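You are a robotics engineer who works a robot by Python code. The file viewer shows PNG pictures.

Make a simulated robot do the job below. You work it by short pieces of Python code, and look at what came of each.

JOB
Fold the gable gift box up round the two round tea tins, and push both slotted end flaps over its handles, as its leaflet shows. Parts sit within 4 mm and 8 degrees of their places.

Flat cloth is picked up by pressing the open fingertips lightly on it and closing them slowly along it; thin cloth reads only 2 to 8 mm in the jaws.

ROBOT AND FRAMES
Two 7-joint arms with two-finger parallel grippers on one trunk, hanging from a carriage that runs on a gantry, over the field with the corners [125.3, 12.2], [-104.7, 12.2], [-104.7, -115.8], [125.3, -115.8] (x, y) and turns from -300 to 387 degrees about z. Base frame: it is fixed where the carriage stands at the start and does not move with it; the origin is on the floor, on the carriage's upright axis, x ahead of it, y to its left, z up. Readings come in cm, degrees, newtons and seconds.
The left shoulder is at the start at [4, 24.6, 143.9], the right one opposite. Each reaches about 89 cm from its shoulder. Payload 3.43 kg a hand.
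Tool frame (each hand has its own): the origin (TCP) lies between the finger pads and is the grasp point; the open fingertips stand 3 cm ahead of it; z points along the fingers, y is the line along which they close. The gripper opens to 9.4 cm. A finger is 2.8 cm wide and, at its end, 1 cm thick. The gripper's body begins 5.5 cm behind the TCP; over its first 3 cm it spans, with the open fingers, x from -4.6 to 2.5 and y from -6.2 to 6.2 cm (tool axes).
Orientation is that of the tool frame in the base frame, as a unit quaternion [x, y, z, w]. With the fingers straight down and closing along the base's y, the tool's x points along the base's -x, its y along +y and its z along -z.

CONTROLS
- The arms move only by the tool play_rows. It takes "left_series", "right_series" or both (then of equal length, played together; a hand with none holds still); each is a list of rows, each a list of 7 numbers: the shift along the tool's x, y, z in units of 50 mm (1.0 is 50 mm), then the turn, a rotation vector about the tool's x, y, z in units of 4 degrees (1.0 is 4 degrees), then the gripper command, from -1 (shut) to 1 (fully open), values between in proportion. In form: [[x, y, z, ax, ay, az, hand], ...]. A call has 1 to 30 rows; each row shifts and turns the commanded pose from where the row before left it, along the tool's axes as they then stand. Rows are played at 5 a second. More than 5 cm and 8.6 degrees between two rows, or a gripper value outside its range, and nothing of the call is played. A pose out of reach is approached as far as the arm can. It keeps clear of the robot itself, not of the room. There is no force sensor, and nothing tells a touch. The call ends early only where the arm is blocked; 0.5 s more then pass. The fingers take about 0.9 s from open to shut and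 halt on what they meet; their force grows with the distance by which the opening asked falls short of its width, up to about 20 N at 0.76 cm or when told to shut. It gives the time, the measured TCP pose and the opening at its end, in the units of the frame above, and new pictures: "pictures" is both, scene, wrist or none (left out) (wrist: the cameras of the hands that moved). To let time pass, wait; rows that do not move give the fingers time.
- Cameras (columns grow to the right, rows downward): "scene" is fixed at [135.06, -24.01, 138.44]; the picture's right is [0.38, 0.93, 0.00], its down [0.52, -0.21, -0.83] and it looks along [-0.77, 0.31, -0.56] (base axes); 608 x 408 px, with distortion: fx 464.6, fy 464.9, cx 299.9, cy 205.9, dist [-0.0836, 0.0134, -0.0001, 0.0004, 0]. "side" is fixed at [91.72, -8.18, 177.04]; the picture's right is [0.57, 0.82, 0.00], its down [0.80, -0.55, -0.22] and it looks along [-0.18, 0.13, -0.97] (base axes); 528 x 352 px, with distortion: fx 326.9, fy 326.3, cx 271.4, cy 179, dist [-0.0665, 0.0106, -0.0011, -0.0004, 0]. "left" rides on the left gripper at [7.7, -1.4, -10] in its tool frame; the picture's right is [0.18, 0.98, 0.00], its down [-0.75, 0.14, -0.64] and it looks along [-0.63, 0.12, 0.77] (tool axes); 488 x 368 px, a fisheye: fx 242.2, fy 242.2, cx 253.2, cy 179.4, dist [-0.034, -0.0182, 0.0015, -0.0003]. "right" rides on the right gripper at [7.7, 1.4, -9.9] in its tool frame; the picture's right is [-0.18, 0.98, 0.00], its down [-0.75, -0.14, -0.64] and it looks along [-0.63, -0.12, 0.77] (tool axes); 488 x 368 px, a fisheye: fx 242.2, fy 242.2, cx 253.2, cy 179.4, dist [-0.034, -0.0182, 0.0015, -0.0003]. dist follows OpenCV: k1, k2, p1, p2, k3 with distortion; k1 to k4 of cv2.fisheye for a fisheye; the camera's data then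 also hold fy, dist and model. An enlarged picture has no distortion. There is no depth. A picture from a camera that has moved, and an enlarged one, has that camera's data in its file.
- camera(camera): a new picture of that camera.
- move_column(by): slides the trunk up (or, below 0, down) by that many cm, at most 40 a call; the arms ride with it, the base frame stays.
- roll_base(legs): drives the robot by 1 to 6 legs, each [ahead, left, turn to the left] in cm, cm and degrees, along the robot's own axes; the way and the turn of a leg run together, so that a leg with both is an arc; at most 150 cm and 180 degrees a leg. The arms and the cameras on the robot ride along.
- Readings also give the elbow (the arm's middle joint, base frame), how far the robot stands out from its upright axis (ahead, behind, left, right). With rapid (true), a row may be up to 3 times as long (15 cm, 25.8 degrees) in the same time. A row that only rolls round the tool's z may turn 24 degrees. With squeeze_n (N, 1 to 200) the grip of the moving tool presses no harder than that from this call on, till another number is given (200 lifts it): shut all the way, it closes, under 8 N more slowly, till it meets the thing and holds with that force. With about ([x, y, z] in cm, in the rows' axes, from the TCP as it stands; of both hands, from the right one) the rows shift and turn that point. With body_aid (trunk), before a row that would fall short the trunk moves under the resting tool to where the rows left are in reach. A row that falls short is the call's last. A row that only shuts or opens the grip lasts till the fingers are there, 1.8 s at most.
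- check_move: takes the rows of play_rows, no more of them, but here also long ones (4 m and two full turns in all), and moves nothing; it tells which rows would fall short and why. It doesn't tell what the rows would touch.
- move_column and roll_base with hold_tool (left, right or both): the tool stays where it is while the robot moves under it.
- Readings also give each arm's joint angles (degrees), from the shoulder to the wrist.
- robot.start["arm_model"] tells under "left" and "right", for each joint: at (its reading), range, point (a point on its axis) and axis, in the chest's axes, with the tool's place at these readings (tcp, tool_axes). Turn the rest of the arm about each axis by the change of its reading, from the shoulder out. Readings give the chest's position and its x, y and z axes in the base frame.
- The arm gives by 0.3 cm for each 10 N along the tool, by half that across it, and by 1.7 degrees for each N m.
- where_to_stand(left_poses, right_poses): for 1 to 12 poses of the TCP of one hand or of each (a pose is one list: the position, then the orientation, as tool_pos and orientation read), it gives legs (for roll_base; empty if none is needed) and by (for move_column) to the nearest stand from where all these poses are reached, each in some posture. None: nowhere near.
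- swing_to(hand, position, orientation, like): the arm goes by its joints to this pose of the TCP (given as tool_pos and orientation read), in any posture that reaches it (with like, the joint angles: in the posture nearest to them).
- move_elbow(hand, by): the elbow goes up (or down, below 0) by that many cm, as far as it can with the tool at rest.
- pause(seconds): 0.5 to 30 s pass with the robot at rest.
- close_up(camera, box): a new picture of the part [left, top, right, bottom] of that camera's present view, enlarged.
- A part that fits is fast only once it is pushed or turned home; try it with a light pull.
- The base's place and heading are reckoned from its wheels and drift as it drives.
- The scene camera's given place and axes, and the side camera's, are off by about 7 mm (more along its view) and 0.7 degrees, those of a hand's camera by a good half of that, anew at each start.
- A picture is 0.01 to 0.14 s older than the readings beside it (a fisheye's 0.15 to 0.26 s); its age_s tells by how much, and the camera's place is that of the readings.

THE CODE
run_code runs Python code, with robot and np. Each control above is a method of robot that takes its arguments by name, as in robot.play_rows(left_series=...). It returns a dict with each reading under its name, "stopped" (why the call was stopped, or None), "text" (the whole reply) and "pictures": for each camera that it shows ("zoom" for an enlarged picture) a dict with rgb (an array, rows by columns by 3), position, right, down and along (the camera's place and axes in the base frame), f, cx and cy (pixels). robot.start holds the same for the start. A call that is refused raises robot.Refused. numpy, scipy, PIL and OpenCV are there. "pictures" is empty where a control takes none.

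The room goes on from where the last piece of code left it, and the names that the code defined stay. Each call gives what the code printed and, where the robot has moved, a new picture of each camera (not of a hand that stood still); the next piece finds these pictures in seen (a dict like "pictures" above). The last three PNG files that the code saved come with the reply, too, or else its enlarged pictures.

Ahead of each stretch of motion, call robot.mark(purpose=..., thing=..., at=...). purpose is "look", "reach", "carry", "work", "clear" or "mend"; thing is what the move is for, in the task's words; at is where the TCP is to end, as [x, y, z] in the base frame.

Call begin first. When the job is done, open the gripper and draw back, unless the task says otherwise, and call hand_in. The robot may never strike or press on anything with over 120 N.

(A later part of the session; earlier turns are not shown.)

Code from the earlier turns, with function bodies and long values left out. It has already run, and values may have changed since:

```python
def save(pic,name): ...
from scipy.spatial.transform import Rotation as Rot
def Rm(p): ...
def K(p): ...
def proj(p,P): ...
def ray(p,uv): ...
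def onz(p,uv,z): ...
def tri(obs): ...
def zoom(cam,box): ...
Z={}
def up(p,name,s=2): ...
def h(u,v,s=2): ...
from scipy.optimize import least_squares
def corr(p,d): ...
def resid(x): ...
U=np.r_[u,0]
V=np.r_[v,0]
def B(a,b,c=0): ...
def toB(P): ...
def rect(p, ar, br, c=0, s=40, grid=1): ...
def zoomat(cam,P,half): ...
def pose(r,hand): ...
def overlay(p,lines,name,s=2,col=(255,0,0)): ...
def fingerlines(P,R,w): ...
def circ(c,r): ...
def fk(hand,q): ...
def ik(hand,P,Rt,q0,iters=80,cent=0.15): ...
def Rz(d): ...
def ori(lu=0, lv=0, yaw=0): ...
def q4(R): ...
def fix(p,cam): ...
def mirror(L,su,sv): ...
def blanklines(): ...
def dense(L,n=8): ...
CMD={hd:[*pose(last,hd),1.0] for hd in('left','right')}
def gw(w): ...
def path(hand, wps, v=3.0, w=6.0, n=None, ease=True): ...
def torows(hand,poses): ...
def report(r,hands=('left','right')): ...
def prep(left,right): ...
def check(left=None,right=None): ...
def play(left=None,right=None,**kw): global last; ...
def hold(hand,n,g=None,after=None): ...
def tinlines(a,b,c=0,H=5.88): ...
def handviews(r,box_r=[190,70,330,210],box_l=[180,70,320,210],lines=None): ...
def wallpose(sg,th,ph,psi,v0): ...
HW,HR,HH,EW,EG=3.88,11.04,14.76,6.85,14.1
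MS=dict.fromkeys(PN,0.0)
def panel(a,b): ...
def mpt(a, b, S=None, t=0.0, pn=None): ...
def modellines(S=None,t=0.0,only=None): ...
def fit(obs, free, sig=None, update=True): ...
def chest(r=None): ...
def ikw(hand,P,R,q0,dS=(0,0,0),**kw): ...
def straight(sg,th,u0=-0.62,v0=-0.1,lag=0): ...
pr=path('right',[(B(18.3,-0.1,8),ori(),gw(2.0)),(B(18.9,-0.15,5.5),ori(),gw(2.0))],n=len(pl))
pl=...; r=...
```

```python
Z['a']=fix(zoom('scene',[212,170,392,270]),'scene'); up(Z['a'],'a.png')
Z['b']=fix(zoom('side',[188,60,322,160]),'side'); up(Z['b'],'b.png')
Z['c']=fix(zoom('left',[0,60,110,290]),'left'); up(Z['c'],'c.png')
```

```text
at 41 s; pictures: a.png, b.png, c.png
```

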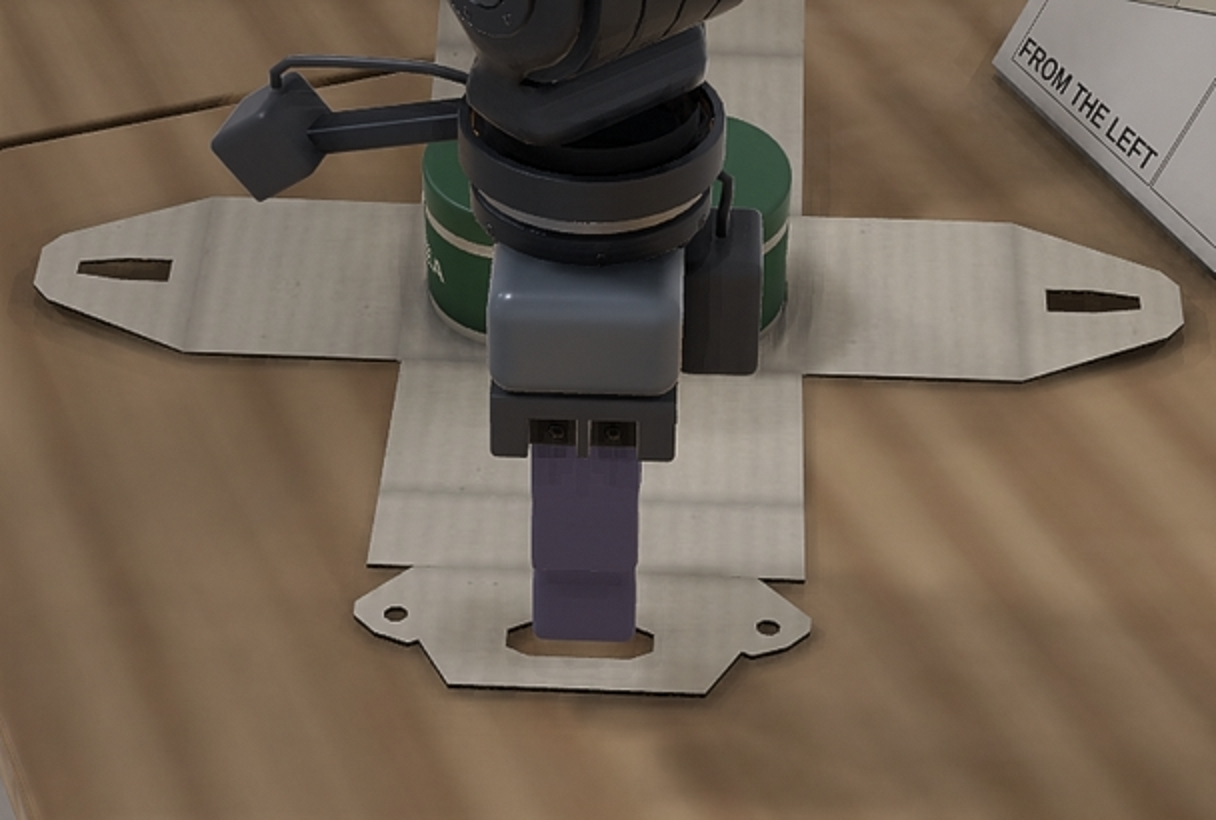

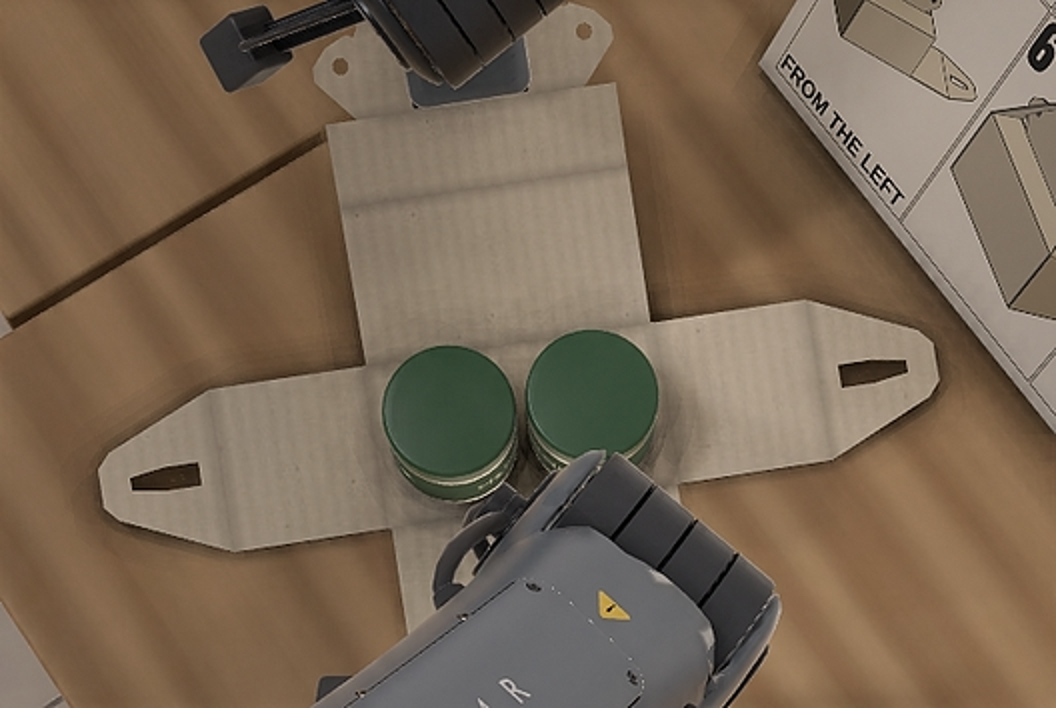

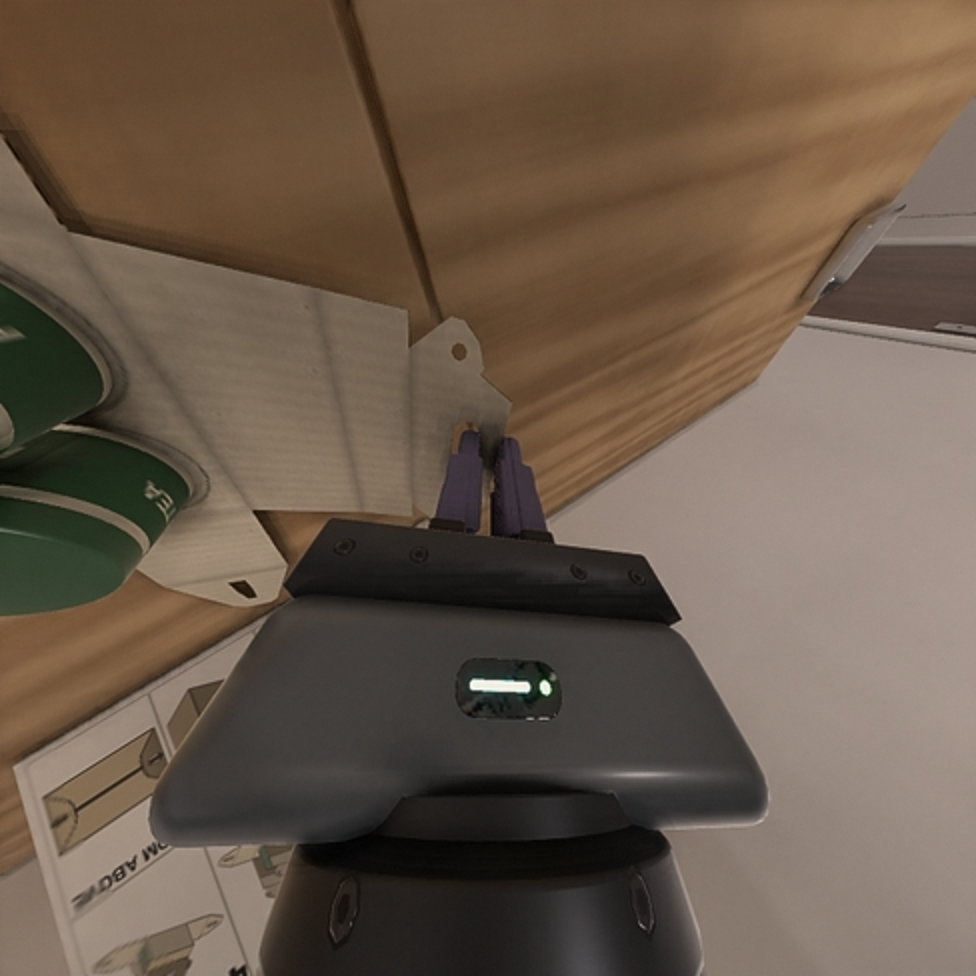

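```python
MS['roll']=0.0; MS['pitch']=0.0
def floorT(q,S=None):
    S=S or MS
    q=Rz(S['yaw'])@Rot.from_euler('y',S['roll'],degrees=True).as_matrix()@Rot.from_euler('x',S['pitch'],degrees=True).as_matrix()@np.array(q,float)
    return B(q[0]+S['du'],q[1]+S['dv'],q[2]-0.08+S['dz'])
def mpt(a,b,S=None,t=0.0,pn=None):
    S=S or MS; pn=pn or panel(a,b); n=0.08-t
    if pn=='F': q=np.array([a,b,n])
    else:
        sg=1 if pn[1]=='+' else -1
        if pn[0] in 'WRH': hs=[HW,HR,HH]; ks='WRH'; d=abs(a)
        else: hs=[EW,EG]; ks='EG'; d=abs(b)
        k=ks.index(pn[0]); x=hs[0]; z=0; ang=0
        for i in range(k+1):
            ang+=np.radians(S[ks[i]+pn[1]]); L=(hs[i+1] if i<k else d)-hs[i]
            x+=L*np.cos(ang); z+=L*np.sin(ang)
        x-=n*np.sin(ang); z+=n*np.cos(ang)
        q=np.array([sg*x,b,z]) if pn[0] in 'WRH' else np.array([a,sg*x,z])
    return floorT(q,S)
def fit(obs,free,update=True,sdz=0.1):
    x0=np.array([MS[k] for k in free])
    def f(x):
        S=dict(MS); S.update(zip(free,x)); r=[]
        for p,uv,ab in obs:
            X=mpt(ab[0],ab[1],S,*ab[2:]); d=ray(p,h(*uv))[0]; e=X-p['position']; r+=list((e-d*(e@d))/0.08)
        return np.r_[r,(x-x0)/np.array([1.0 if k in('du','dv') else sdz if k=='dz' else 60 for k in free])]
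    s=least_squares(f,x0); sd=np.sqrt(np.diag(np.linalg.inv(s.jac.T@s.jac)))
    if update: MS.update(zip(free,map(float,s.x)))
    print({k:(round(float(a),2),round(float(b),2)) for k,a,b in zip(free,s.x,sd)}); print('res',np.linalg.norm(s.fun[:3*len(obs)].reshape(-1,3),axis=1)*0.08)
MS.update({'W-':20,'R-':0,'H-':0,'R+':0,'H+':0})
a,b=Z['a'],Z['b']
obs=[(a,(399,360),(3.87,-6.72)),(a,(803,374),(3.87,6.72)),(a,(803,216),(-3.87,6.72)),(a,(212,197),(-3.83,-14.1)),(a,(183,351),(3.83,-14.1)),(a,(1012,222),(-3.83,14.1)),(a,(1024,379),(3.83,14.1)),
(a,(368,563),(14.73,-6.68)),(a,(804,579),(14.73,6.68)),(a,(396,613),(17.15,-5.57)),(a,(768,627),(17.15,5.57)),
(b,(363,365),(-3.87,-6.72)),(b,(391,529),(3.87,-6.72)),(b,(651,322),(-3.87,6.72)),(b,(680,482),(3.87,6.72)),(b,(210,388),(-3.83,-14.1)),(b,(235,551),(3.83,-14.1)),(b,(806,299),(-3.83,14.1)),(b,(834,459),(3.83,14.1)),
(b,(326,125),(-14.73,-6.68)),(b,(615,83),(-14.73,6.68)),(b,(340,66),(-17.15,-5.57)),(b,(584,32),(-17.15,5.57)),
(Z['c'],(66,230),(-3.87,-6.72)),(Z['c'],(408,310),(-14.73,-6.68)),(Z['c'],(460,351),(-17.15,-5.57)),(Z['c'],(511,402),(-20.25,-3.75)),(Z['c'],(252,511),(-3.87,6.72))]
fit(obs,['du','dv','yaw','dz','roll','W+','W-','R-','H-'],sdz=1)
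def tinfit(p,uv,H=5.8):
    s=least_squares(lambda x:proj(p,floorT([x[0],x[1],0.08+H]))[0]-h(*uv),[0,0]); return s.x
print(tinfit(b,(450,411)),tinfit(b,(592,394)))
```

```text
{'du': (-0.23, 0.03), 'dv': (-0.14, 0.02), 'yaw': (-0.6, 0.07), 'dz': (0.73, 0.04), 'roll': (10.52, 0.55), 'W+': (10.74, 0.76), 'W-': (8.78, 1.88), 'R-': (16.24, 3.47), 'H-': (-9.19, 6.12)}
res [0.03 0.03 0.04 0.04 0.08 0.06 0.04 0.04 0.04 0.03 0.02 0.13 0.04 0.02 0.13 0.14 0.1  0.04 0.02 0.09 0.03 0.08 0.04 0.11 0.09 0.11 0.11 0.1 ]
[ 0.29 -3.09] [0.51 3.19]
at 41 s; pictures: none, as the robot has not moved
```

```python
def tip(a,b,c,R): return B(a,b,c)-3*R[:,2]
Rh=ori(48)
pr=path('right',[(B(13,-7,7),ori(22),-1),(tip(0.5,-10.5,3.5,Rh),Rh,-1),(tip(-1.0,-10.5,2.0,Rh),Rh,-1)],v=3,w=6.5)
pr2=[(tip(-1.2,-10.5,1.4,Rh),Rh,-1),(tip(-1.45,-10.5,0.9,Rh),Rh,-1),(tip(-1.6,-10.5,0.55,Rh),Rh,-1),(tip(-1.65,-10.5,0.45,Rh),Rh,-1)]
n0=len(pr)+len(pr2)
pl=hold('left',n0)+[(*straight(-1,t,-0.6,-0.05),-1) for t in(34,39,44,49,53,56,58,60,62,64,66)]
check(pl,pr+pr2)
```

```text
26 rows: left hand would fall short: row 26 (row 26: the arm would meet the robot's body; short by 0.6 cm and 2.0 degrees; no clear posture reaches the last pose from here; it does with the tool turned by [-1.0, -11.0, -10.0] degrees about the base axes; with body_aid the robot looks for a place from which the rows are in reach)
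at 41 s; pictures: scene, side
```

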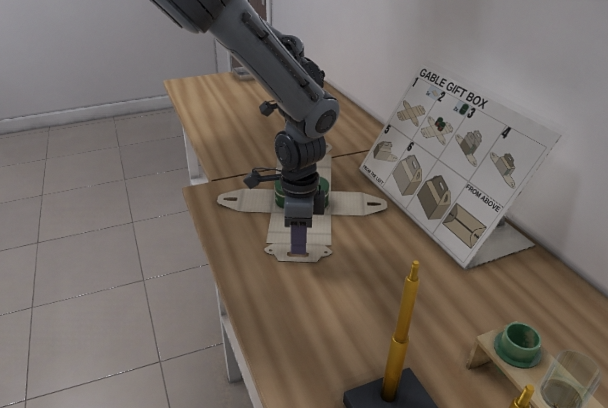

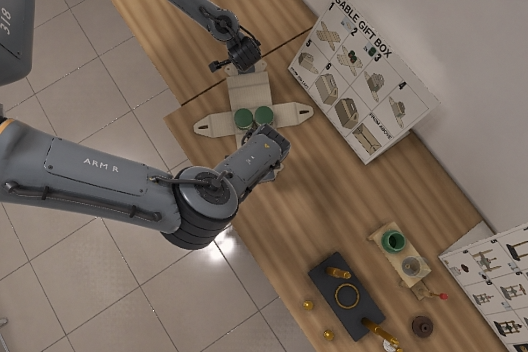

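```python
robot.mark(purpose='work',thing='gift box blank (hold it down on the near end wall)',at=[float(x) for x in pr2[-1][0]])
r=play(right=pr+pr2); report(r,['left'])
S=dict(MS); S.update({'du':-0.62,'dz':0,'roll':0,'W+':0,'W-':31,'R-':0,'H-':0})
Z['a']=fix(zoom('scene',[212,130,392,270]),'scene'); overlay(Z['a'],modellines(S),'a.png')
Z['b']=fix(zoom('side',[188,60,322,160]),'side'); overlay(Z['b'],modellines(S),'b.png')
Z['c']=fix(zoom('right',[130,20,400,260]),'right'); up(Z['c'],'c.png')
```

```text
t 44.3 stopped None
right B [  0.69 -10.34   2.73] err [0.11 0.16 0.27] ang 0.33 w 0.0 q [34.8, 19.2, -107.7, 57.9, -6.2, 16.5, 120.2]
t 44.3 stopped None
left B [-16.42  -0.24  10.5 ] err [ 0.05 -0.19  0.15] ang 0.26 w 1.28 q [17.9, 11.7, -49.4, 67.6, -17.8, -93.4, 61.4]
at 44 s; pictures: scene, right, side, a.png, b.png, c.png
```

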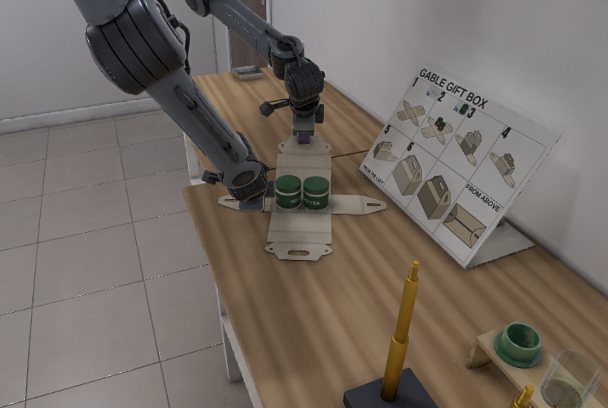

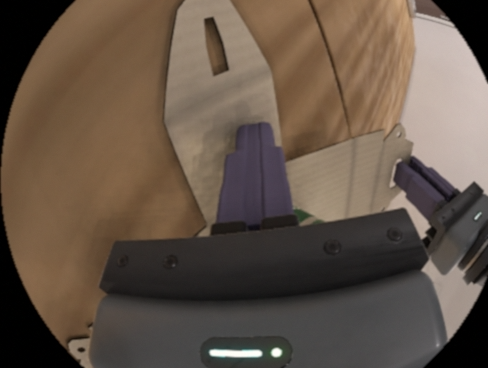

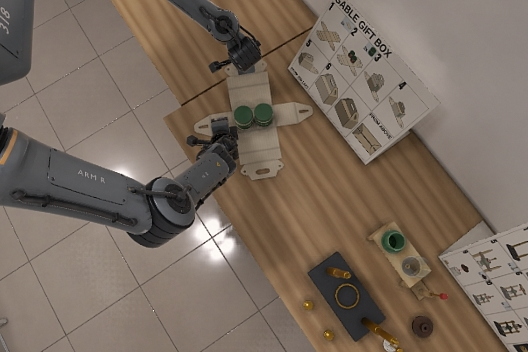

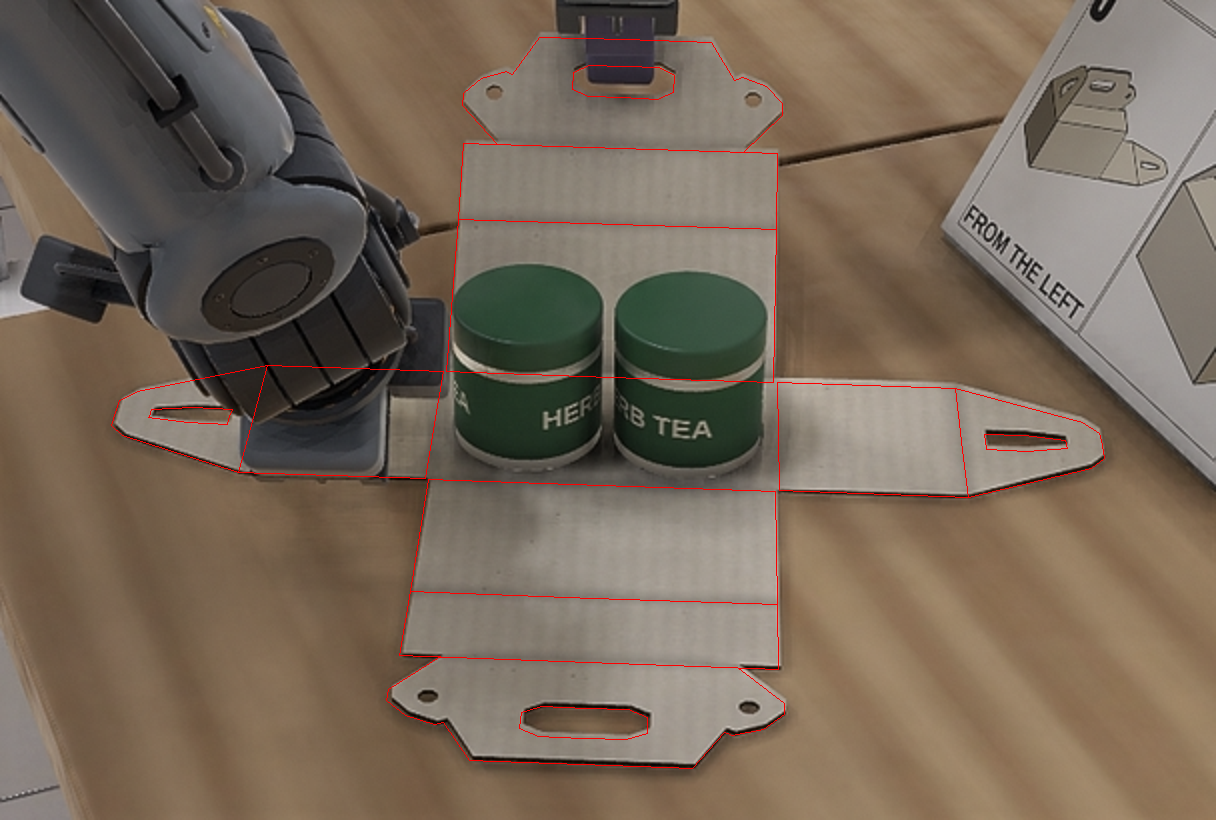

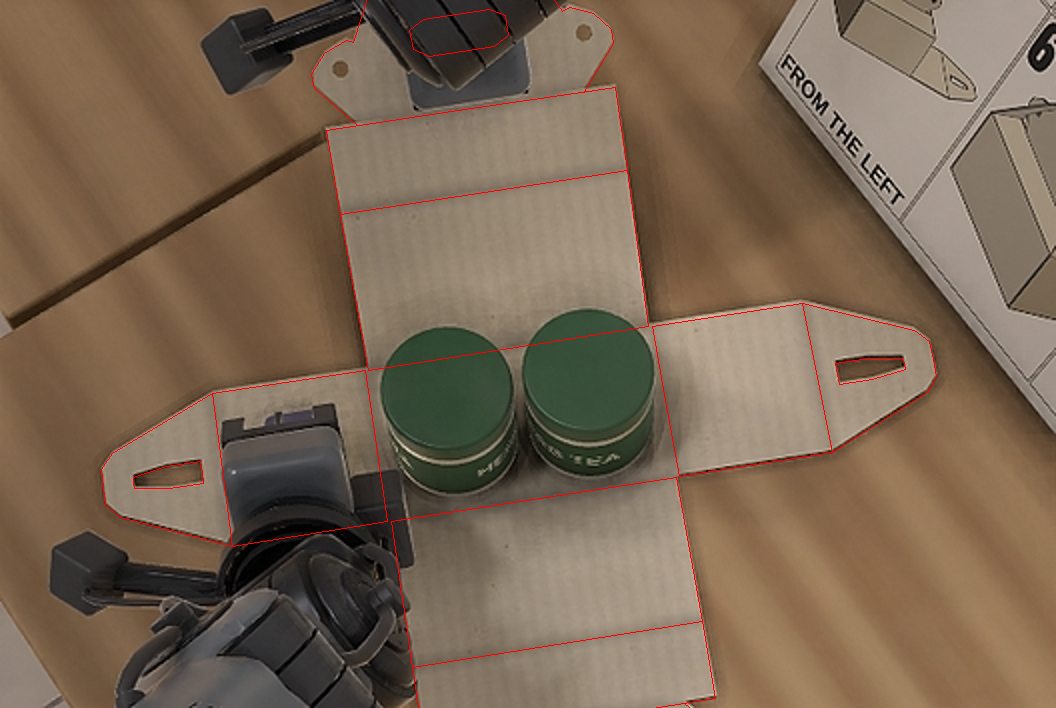

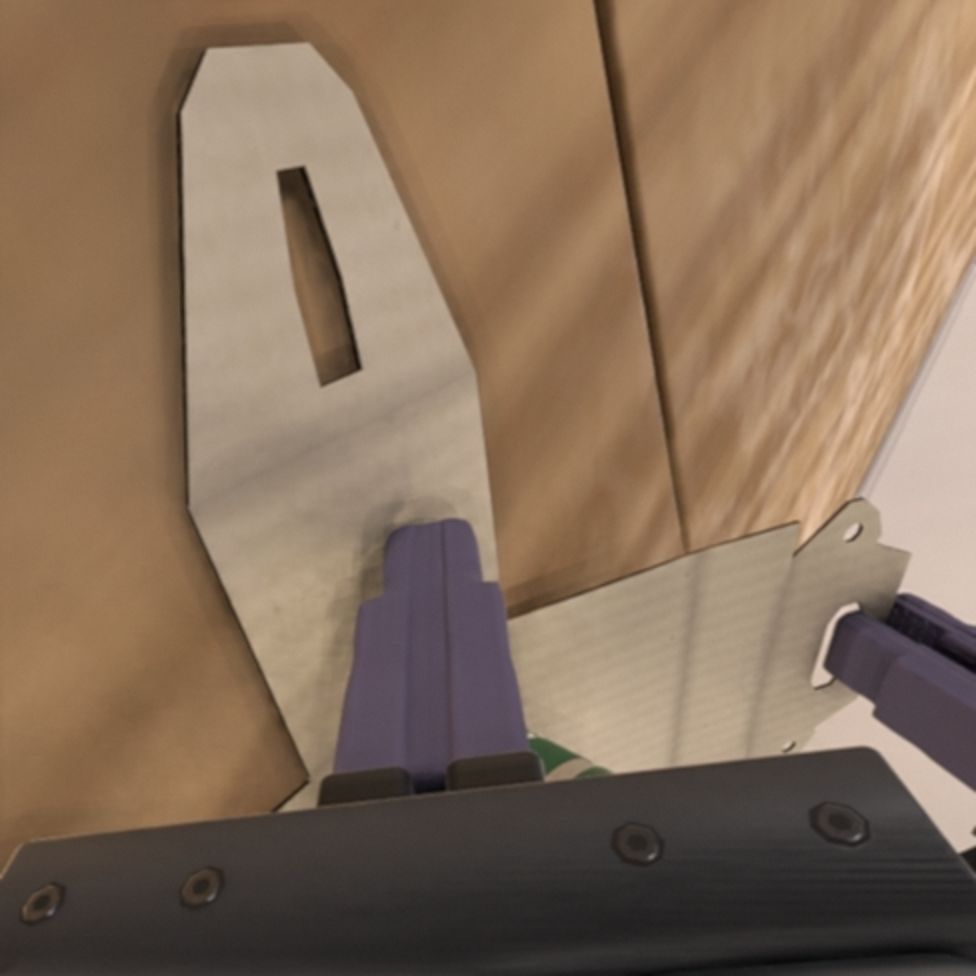

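```python
robot.mark(purpose='work',thing='left long wall of the gift box',at=[float(x) for x in straight(-1,62,-0.6,-0.05)[0]])
def sp(sg,t,u0,v0,dz=0,lag=0):
    P,R=straight(sg,t,u0,v0,lag); return P+[0,0,dz],R,-1
pl=[sp(-1,t,-0.56,0.0,-0.1) for t in(33,37,42,47,52,56,59,61,62)]
r=play(pl); report(r,['right'])
S=dict(MS); S.update({'du':-0.62,'dz':0,'roll':0,'W+':0,'W-':62,'R-':0,'H-':0})
Z['a']=fix(zoom('scene',[212,120,392,270]),'scene'); overlay(Z['a'],modellines(S),'a.png')
Z['c']=fix(zoom('right',[270,90,430,250]),'right'); overlay(Z['c'],modellines(S,only=['W-','R-','H-']),'c.png')
```

```text
t 46.4 stopped None
left B [-9.3  -0.13 15.03] err [-0.06 -0.13  0.13] ang 0.49 w 1.28 q [32.4, -10.7, -70.5, 33.3, -11.5, -110.4, 67.3]
t 46.4 stopped None
right B [  0.71 -10.3    2.7 ] err [0.13 0.2  0.24] ang 0.34 w 0.0 q [34.6, 19.2, -107.6, 57.9, -5.9, 16.5, 120.1]
at 46 s; pictures: scene, left, side, a.png, c.png
```

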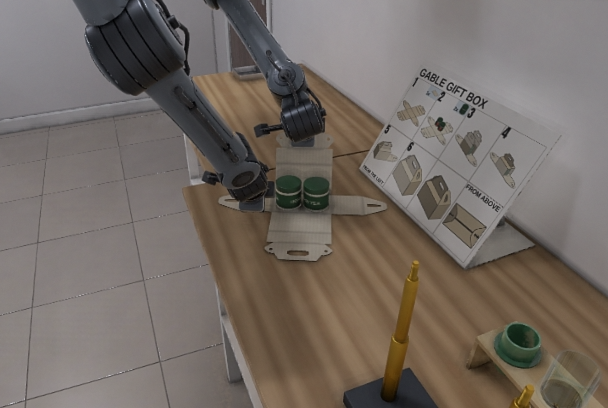

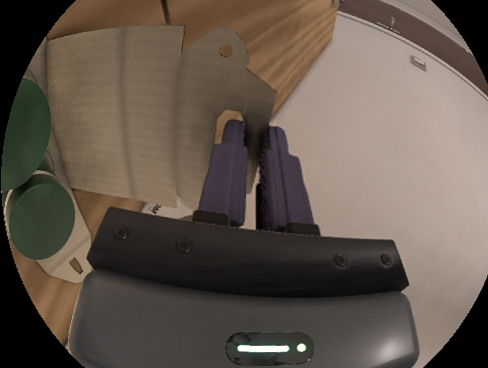

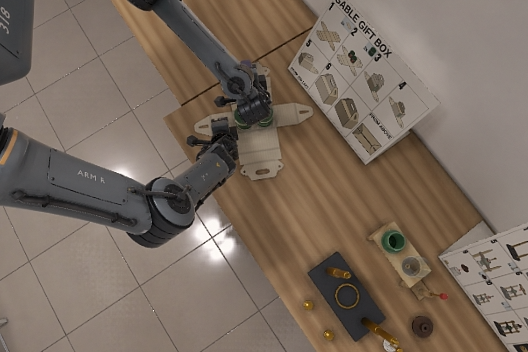

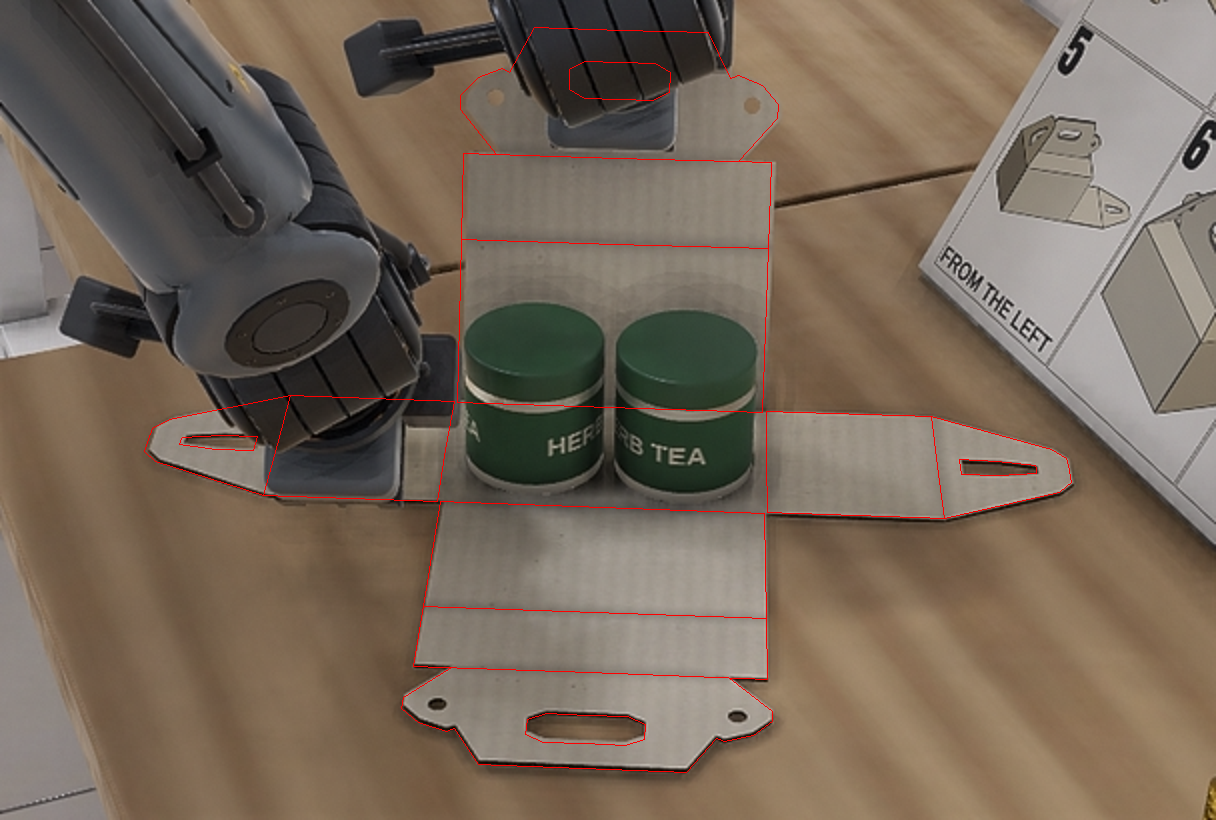

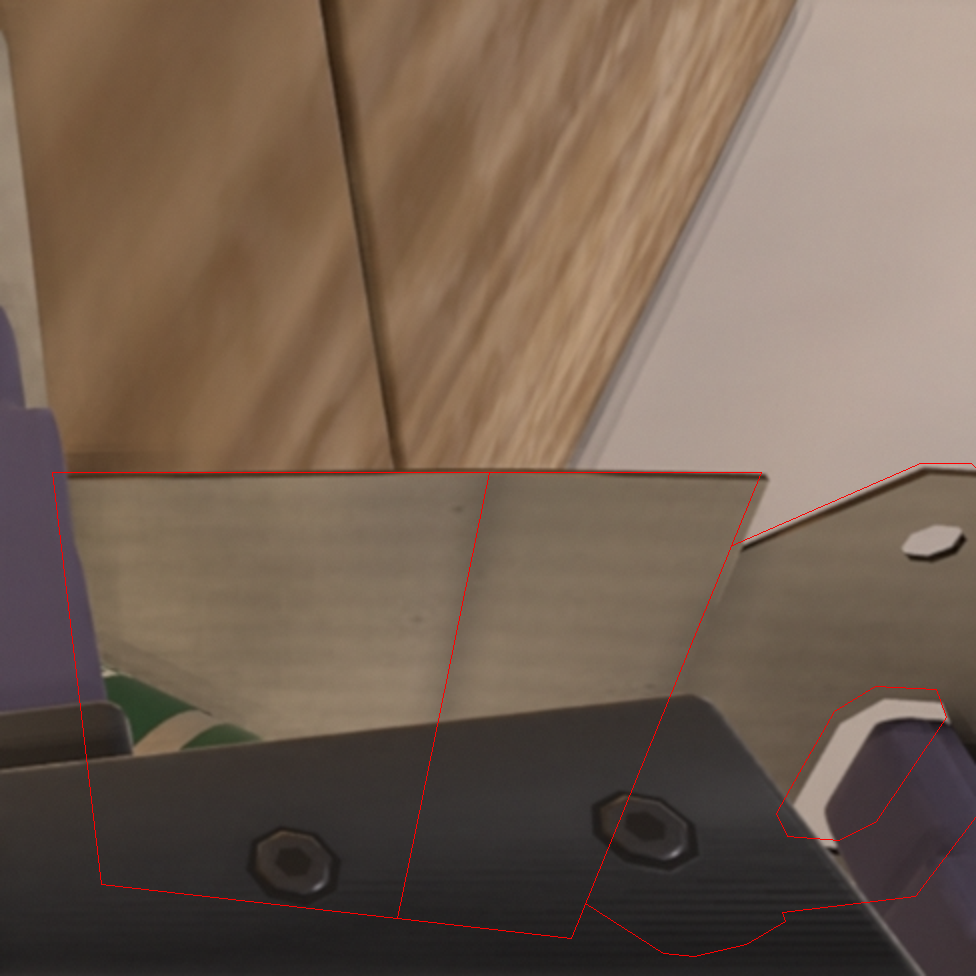

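```python
robot.mark(purpose='clear',thing='left long wall of the gift box',at=[float(x) for x in CMD['left'][0]])
r=play(hold('left',3,gw(2.0)))
Z['a']=fix(zoom('scene',[212,120,392,270]),'scene'); up(Z['a'],'a.png')
Z['b']=fix(zoom('left',[60,10,330,260]),'left'); up(Z['b'],'b.png')
Z['c']=fix(zoom('right',[270,90,430,250]),'right'); up(Z['c'],'c.png')
```

```text
t 47.6 stopped None
left B [-9.2  -0.05 15.07] err [ 0.04 -0.05  0.17] ang 0.32 w 1.97 q [32.6, -11.3, -70.8, 32.2, -11.4, -110.3, 67.3]
at 48 s; pictures: scene, left, side, a.png, b.png, c.png
```

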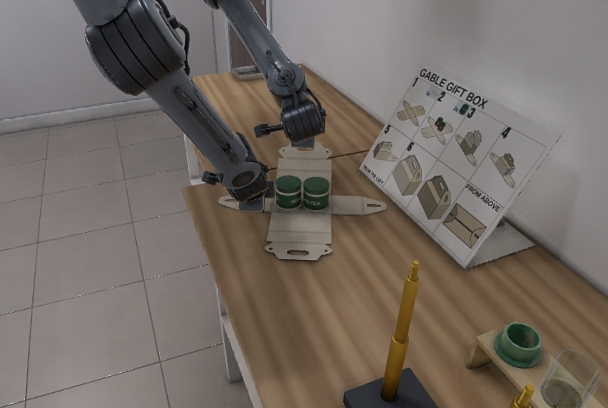

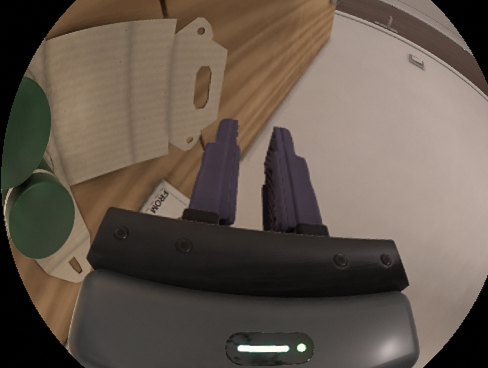

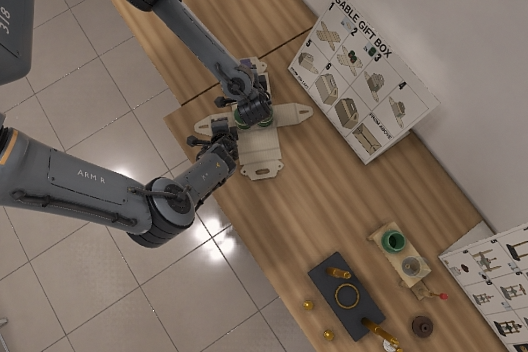

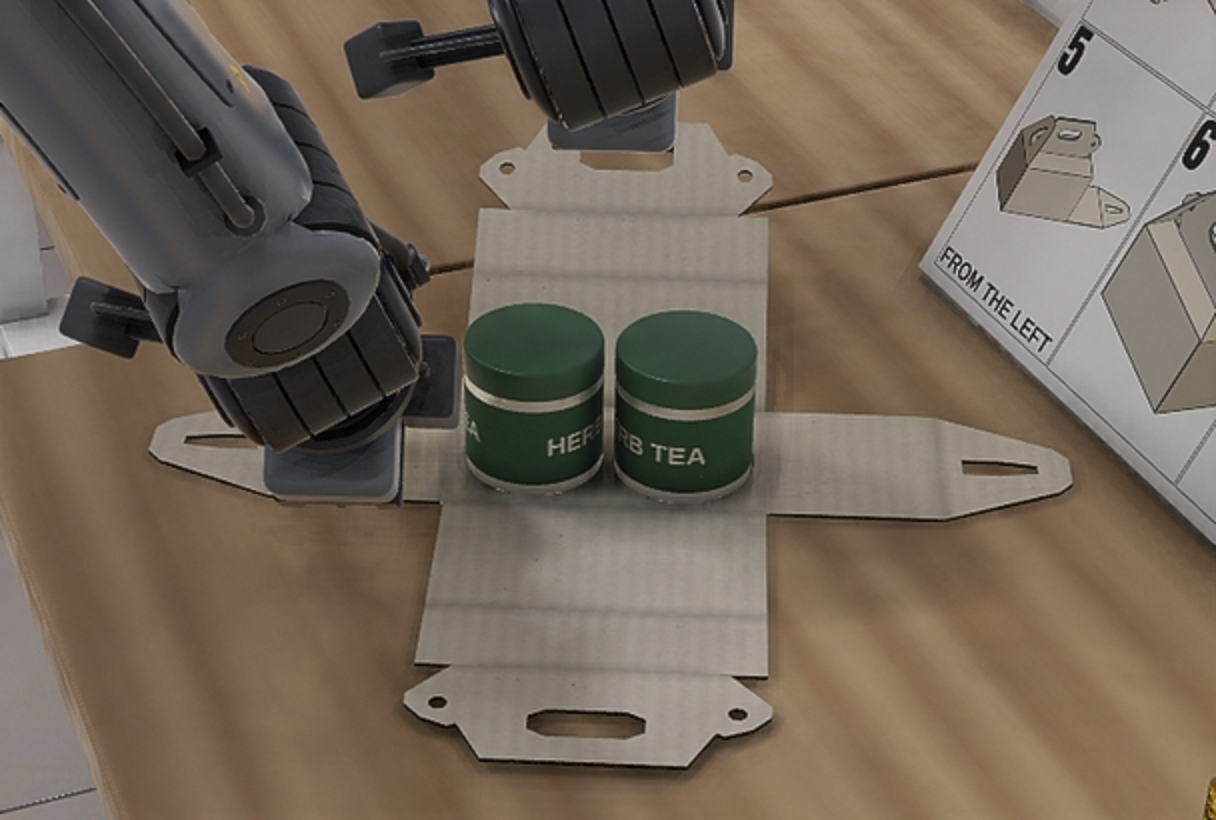

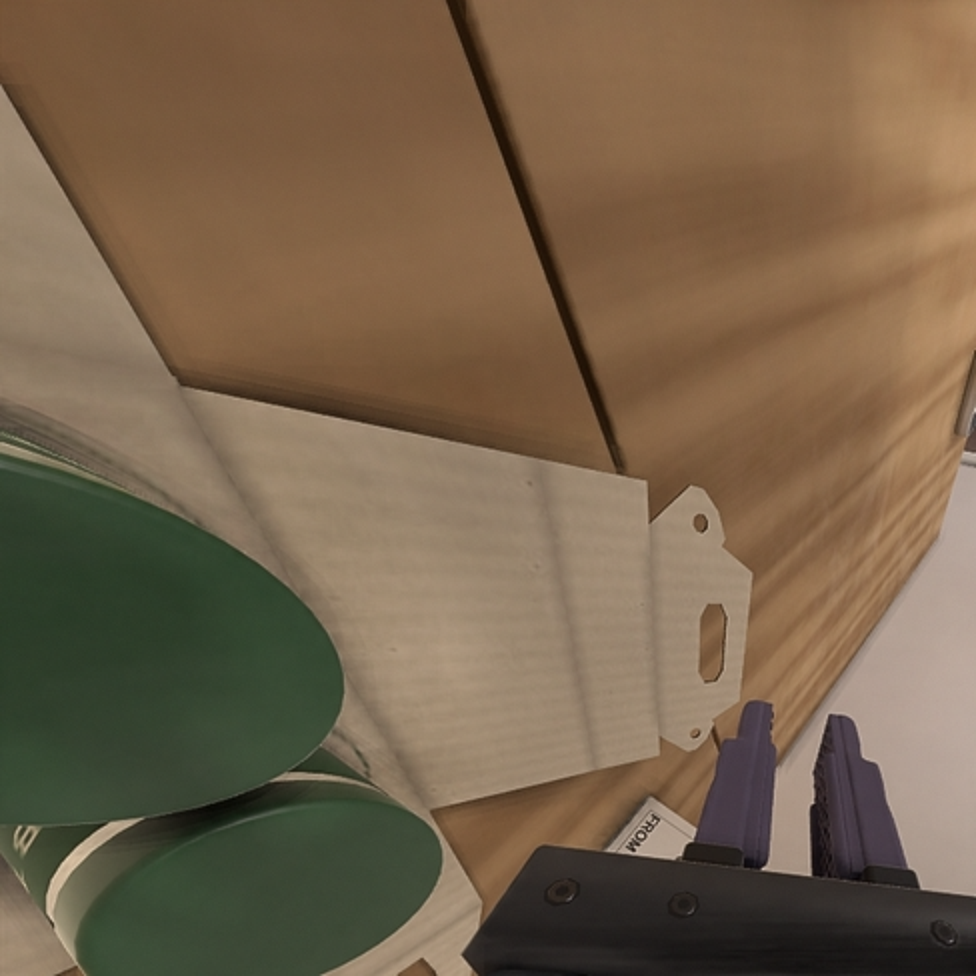

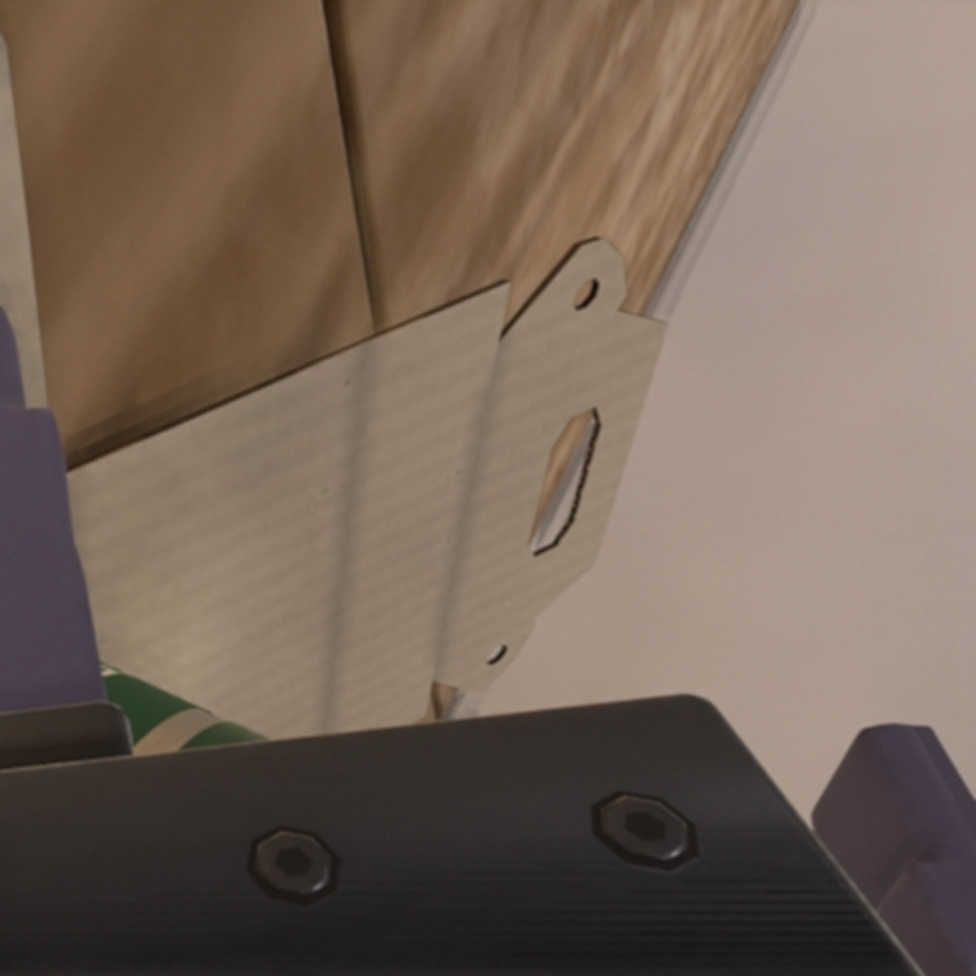

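```python
a,b,c=Z['a'],Z['b'],Z['c']
MS.update({'roll':0,'dz':0,'du':-0.6,'W+':0,'W-':22,'R-':0,'H-':0})
obs=[(a,(480,208),(-14.73,-6.68)),(a,(767,217),(-14.73,6.68)),(a,(507,168),(-17.15,-5.57)),(a,(745,175),(-17.15,5.57)),(a,(710,125),(-20.25,3.75)),(a,(767,411),(-3.87,6.72)),(a,(767,514),(3.87,6.72)),(a,(440,502),(3.87,-6.72)),(a,(934,418),(-3.83,14.1)),(a,(946,517),(3.83,14.1)),
(a,(416,662),(14.73,-6.68)),(a,(768,676),(14.73,6.68)),(a,(438,702),(17.15,-5.57)),(a,(737,714),(17.15,5.57)),
(b,(179,384),(-3.87,-6.72)),(b,(647,480),(-14.73,-6.68)),(b,(700,522),(-17.15,-5.57)),(b,(752,573),(-20.25,-3.75)),(b,(660,753),(-14.73,6.68)),(b,(431,808),(-3.87,6.72)),
(c,(509,282),(-14.73,-6.68)),(c,(587,294),(-17.15,-5.57)),(c,(667,323),(-20.25,-3.75)),(c,(592,568),(-20.25,3.75))]
fit(obs,['du','dv','yaw','dz','W+','W-','R-','H-'])
print(tinfit(a,(534,339)),tinfit(a,(687,345)))
```

```text
{'du': (-0.54, 0.06), 'dv': (-0.09, 0.02), 'yaw': (-0.67, 0.08), 'dz': (0.01, 0.05), 'W+': (1.23, 0.3), 'W-': (27.23, 2.57), 'R-': (-13.13, 6.55), 'H-': (10.14, 4.07)}
res [0.18 0.11 0.16 0.15 0.23 0.13 0.04 0.06 0.03 0.12 0.06 0.04 0.04 0.05 0.18 0.16 0.2  0.18 0.3  0.24 0.05 0.07 0.02 0.15]
[ 0.14 -3.1 ] [0.22 3.22]
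at 48 s; pictures: none, as the robot has not moved
```

```python
MS.update({'W-':23,'R-':0,'H-':0})
RhL=ori(-45)
def planA(RhL):
    pr=path('right',[(tip(0.5,-10.8,3.5,Rh),Rh,-1),(B(13,-7.5,8),ori(22),gw(1)),(B(18.6,-0.8,6),ori(0,0,-0.6),gw(2.0)),(B(19.0,-0.3,4.3),ori(0,0,-0.6),gw(2.0))],v=3,w=6)
    pl=path('left',[(B(-9,-4,17),ori(25),gw(1)),(B(-6,-11,12),ori(-15),-1),(tip(0.2,-11,3,RhL),RhL,-1),(tip(1.0,-10.7,0.35,RhL),RhL,-1)],v=3,w=7.2)
    return pl,pr
pl,pr=planA(RhL); print(len(pl),len(pr))
check(pl,pr)
```

```text
20 13
20 rows: every row is in reach
at 48 s; pictures: scene, side
```

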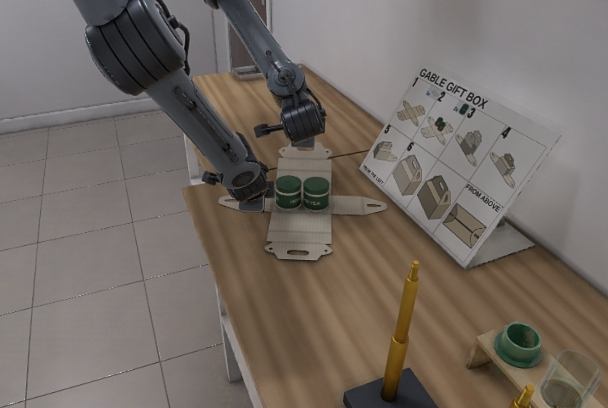

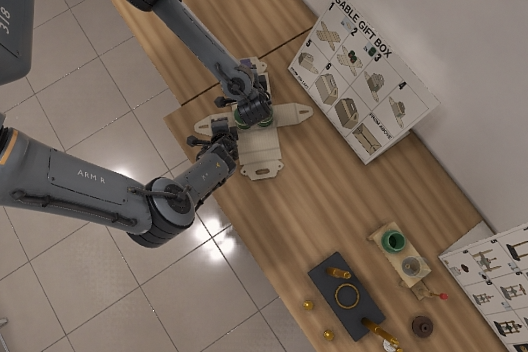

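```python
pl=path('left',[(B(-9,-4,17),ori(25),gw(1)),(B(-6,-11,12),ori(-15),-1),(tip(0.2,-11,3,RhL),RhL,-1),(tip(0.8,-10.7,0.45,RhL),RhL,-1)],v=3,w=7.0)
robot.mark(purpose='reach',thing='handle of the right long wall',at=[float(x) for x in B(19.0,-0.3,2.7)])
r=play(pl,pr)
a=fix(zoom('right',[200,40,340,190]),'right'); overlay(a,modellines(only=['H+'])+fingerlines(*pose(r,'right'),r['right_gripper_width']),'a.png')
Z['a']=fix(zoom('scene',[212,120,392,270]),'scene'); overlay(Z['a'],modellines(),'b.png')
```

```text
t 52.7 stopped None
left B [ -1.49 -10.93   2.65] err [-0.17 -0.23  0.08] ang 0.31 w 0.02 q [-1.2, -3.7, 1.5, 52.6, -55.1, -36.5, 38.8]
right B [18.98 -0.22  4.37] err [-0.02  0.08  0.07] ang 0.17 w 2.04 q [54.2, 20.4, -115.3, 61.2, -41.4, -12.8, 133.0]
at 53 s; pictures: scene, right, left, side, a.png, b.png
```

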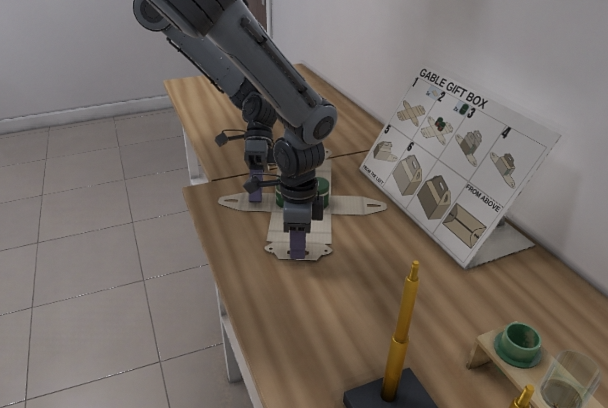

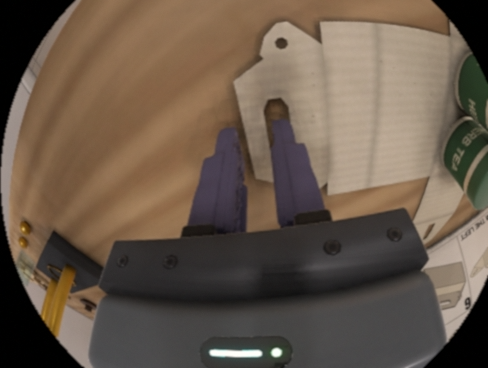

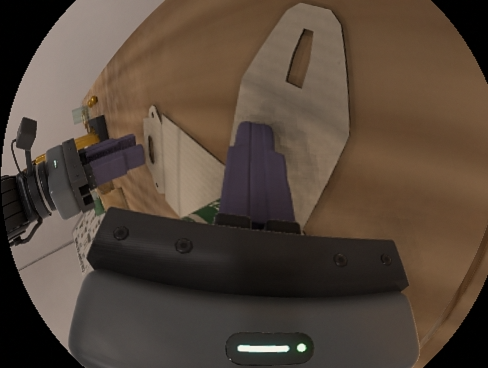

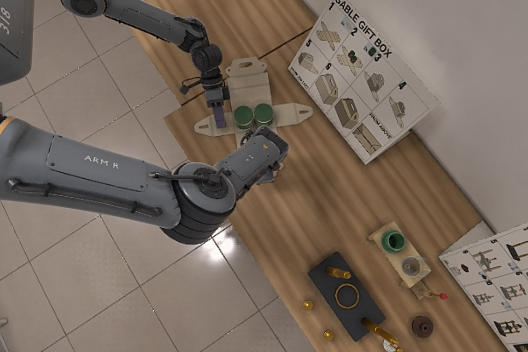

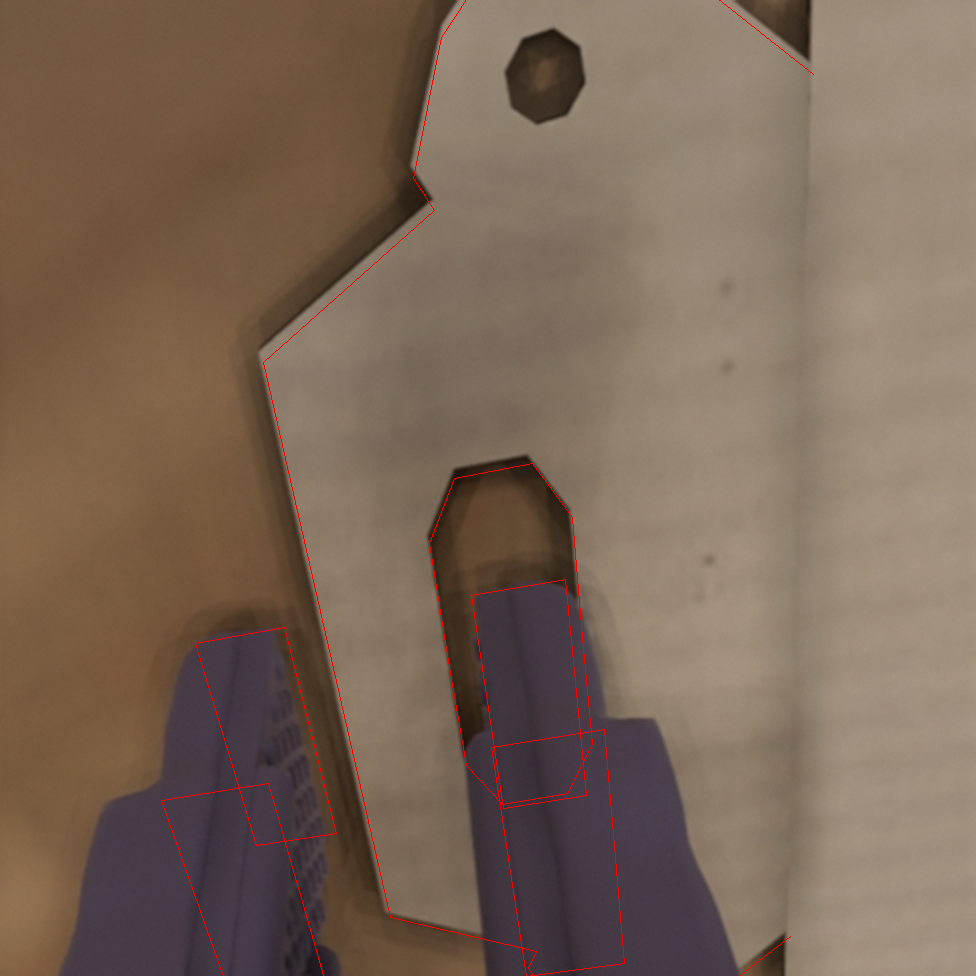

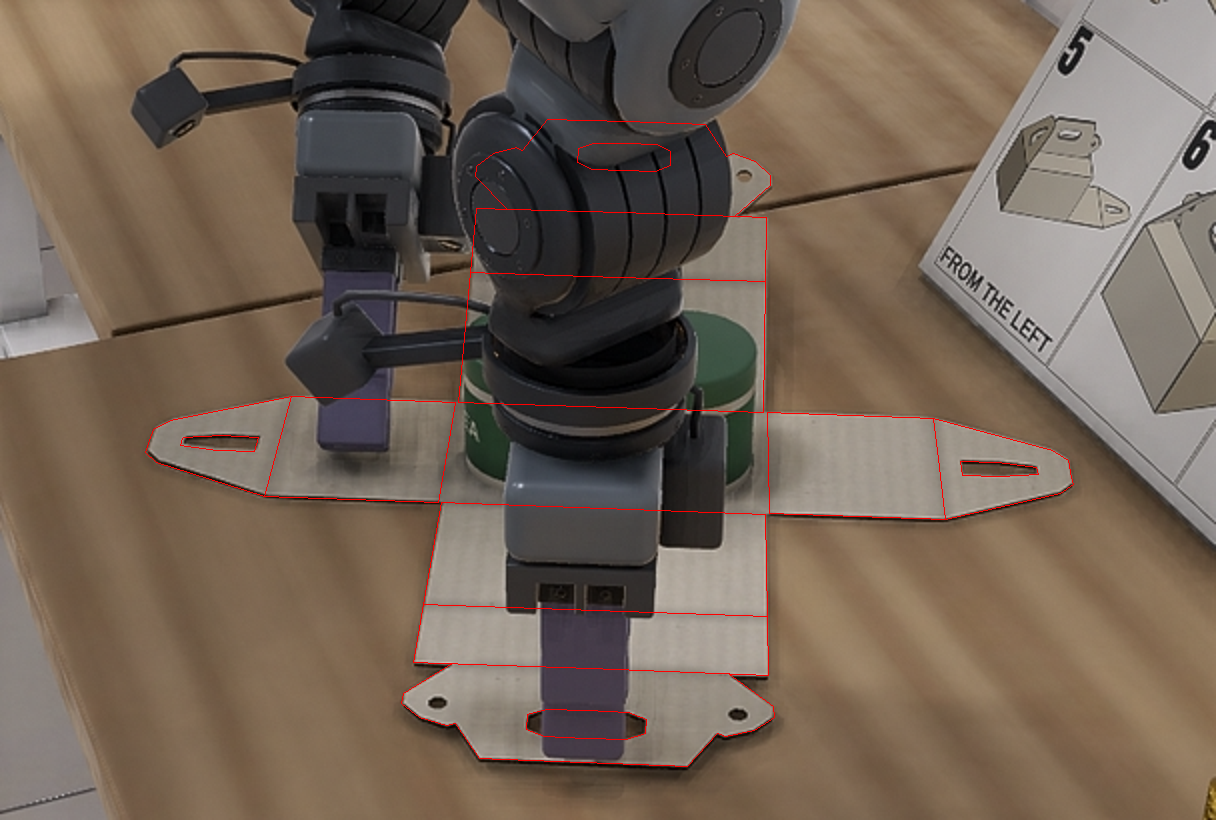

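```python
Ry=ori(0,0,-0.65)
pr=path('right',[(B(19.0,-0.38,2.62),Ry,gw(2.0))],n=4)
pr+=hold('right',1,None,pr); pr+=hold('right',3,-1,pr)
r=play(right=pr)
def about(P,R,C,ax,deg):
    Q=Rot.from_rotvec(ax*np.radians(deg)).as_matrix(); return C+Q@(P-C),Q@R
Vy=Rz(-0.65)@V; Uy=Rz(-0.65)@U
Ch=B(-0.54+3.88,-0.13,-0.17); P0=B(18.97,-0.38,2.66)
pr=[(*about(P0,Ry,Ch,-Vy,t),-1) for t in(0.5,2.5,6,11,17,23,29,35,41,46,51,55,58,60)]
print(toB(pr[-1][0])); check(right=pr)
```

```text
t 54.9 stopped None
right B [19.05 -0.25  2.75] err [0.05 0.13 0.13] ang 0.11 w 1.28 q [52.1, 18.4, -115.4, 56.3, -39.9, -11.5, 131.2]
[ 8.7  -0.26 14.78]
14 rows: every row is in reach
at 55 s; pictures: scene, right, side
```

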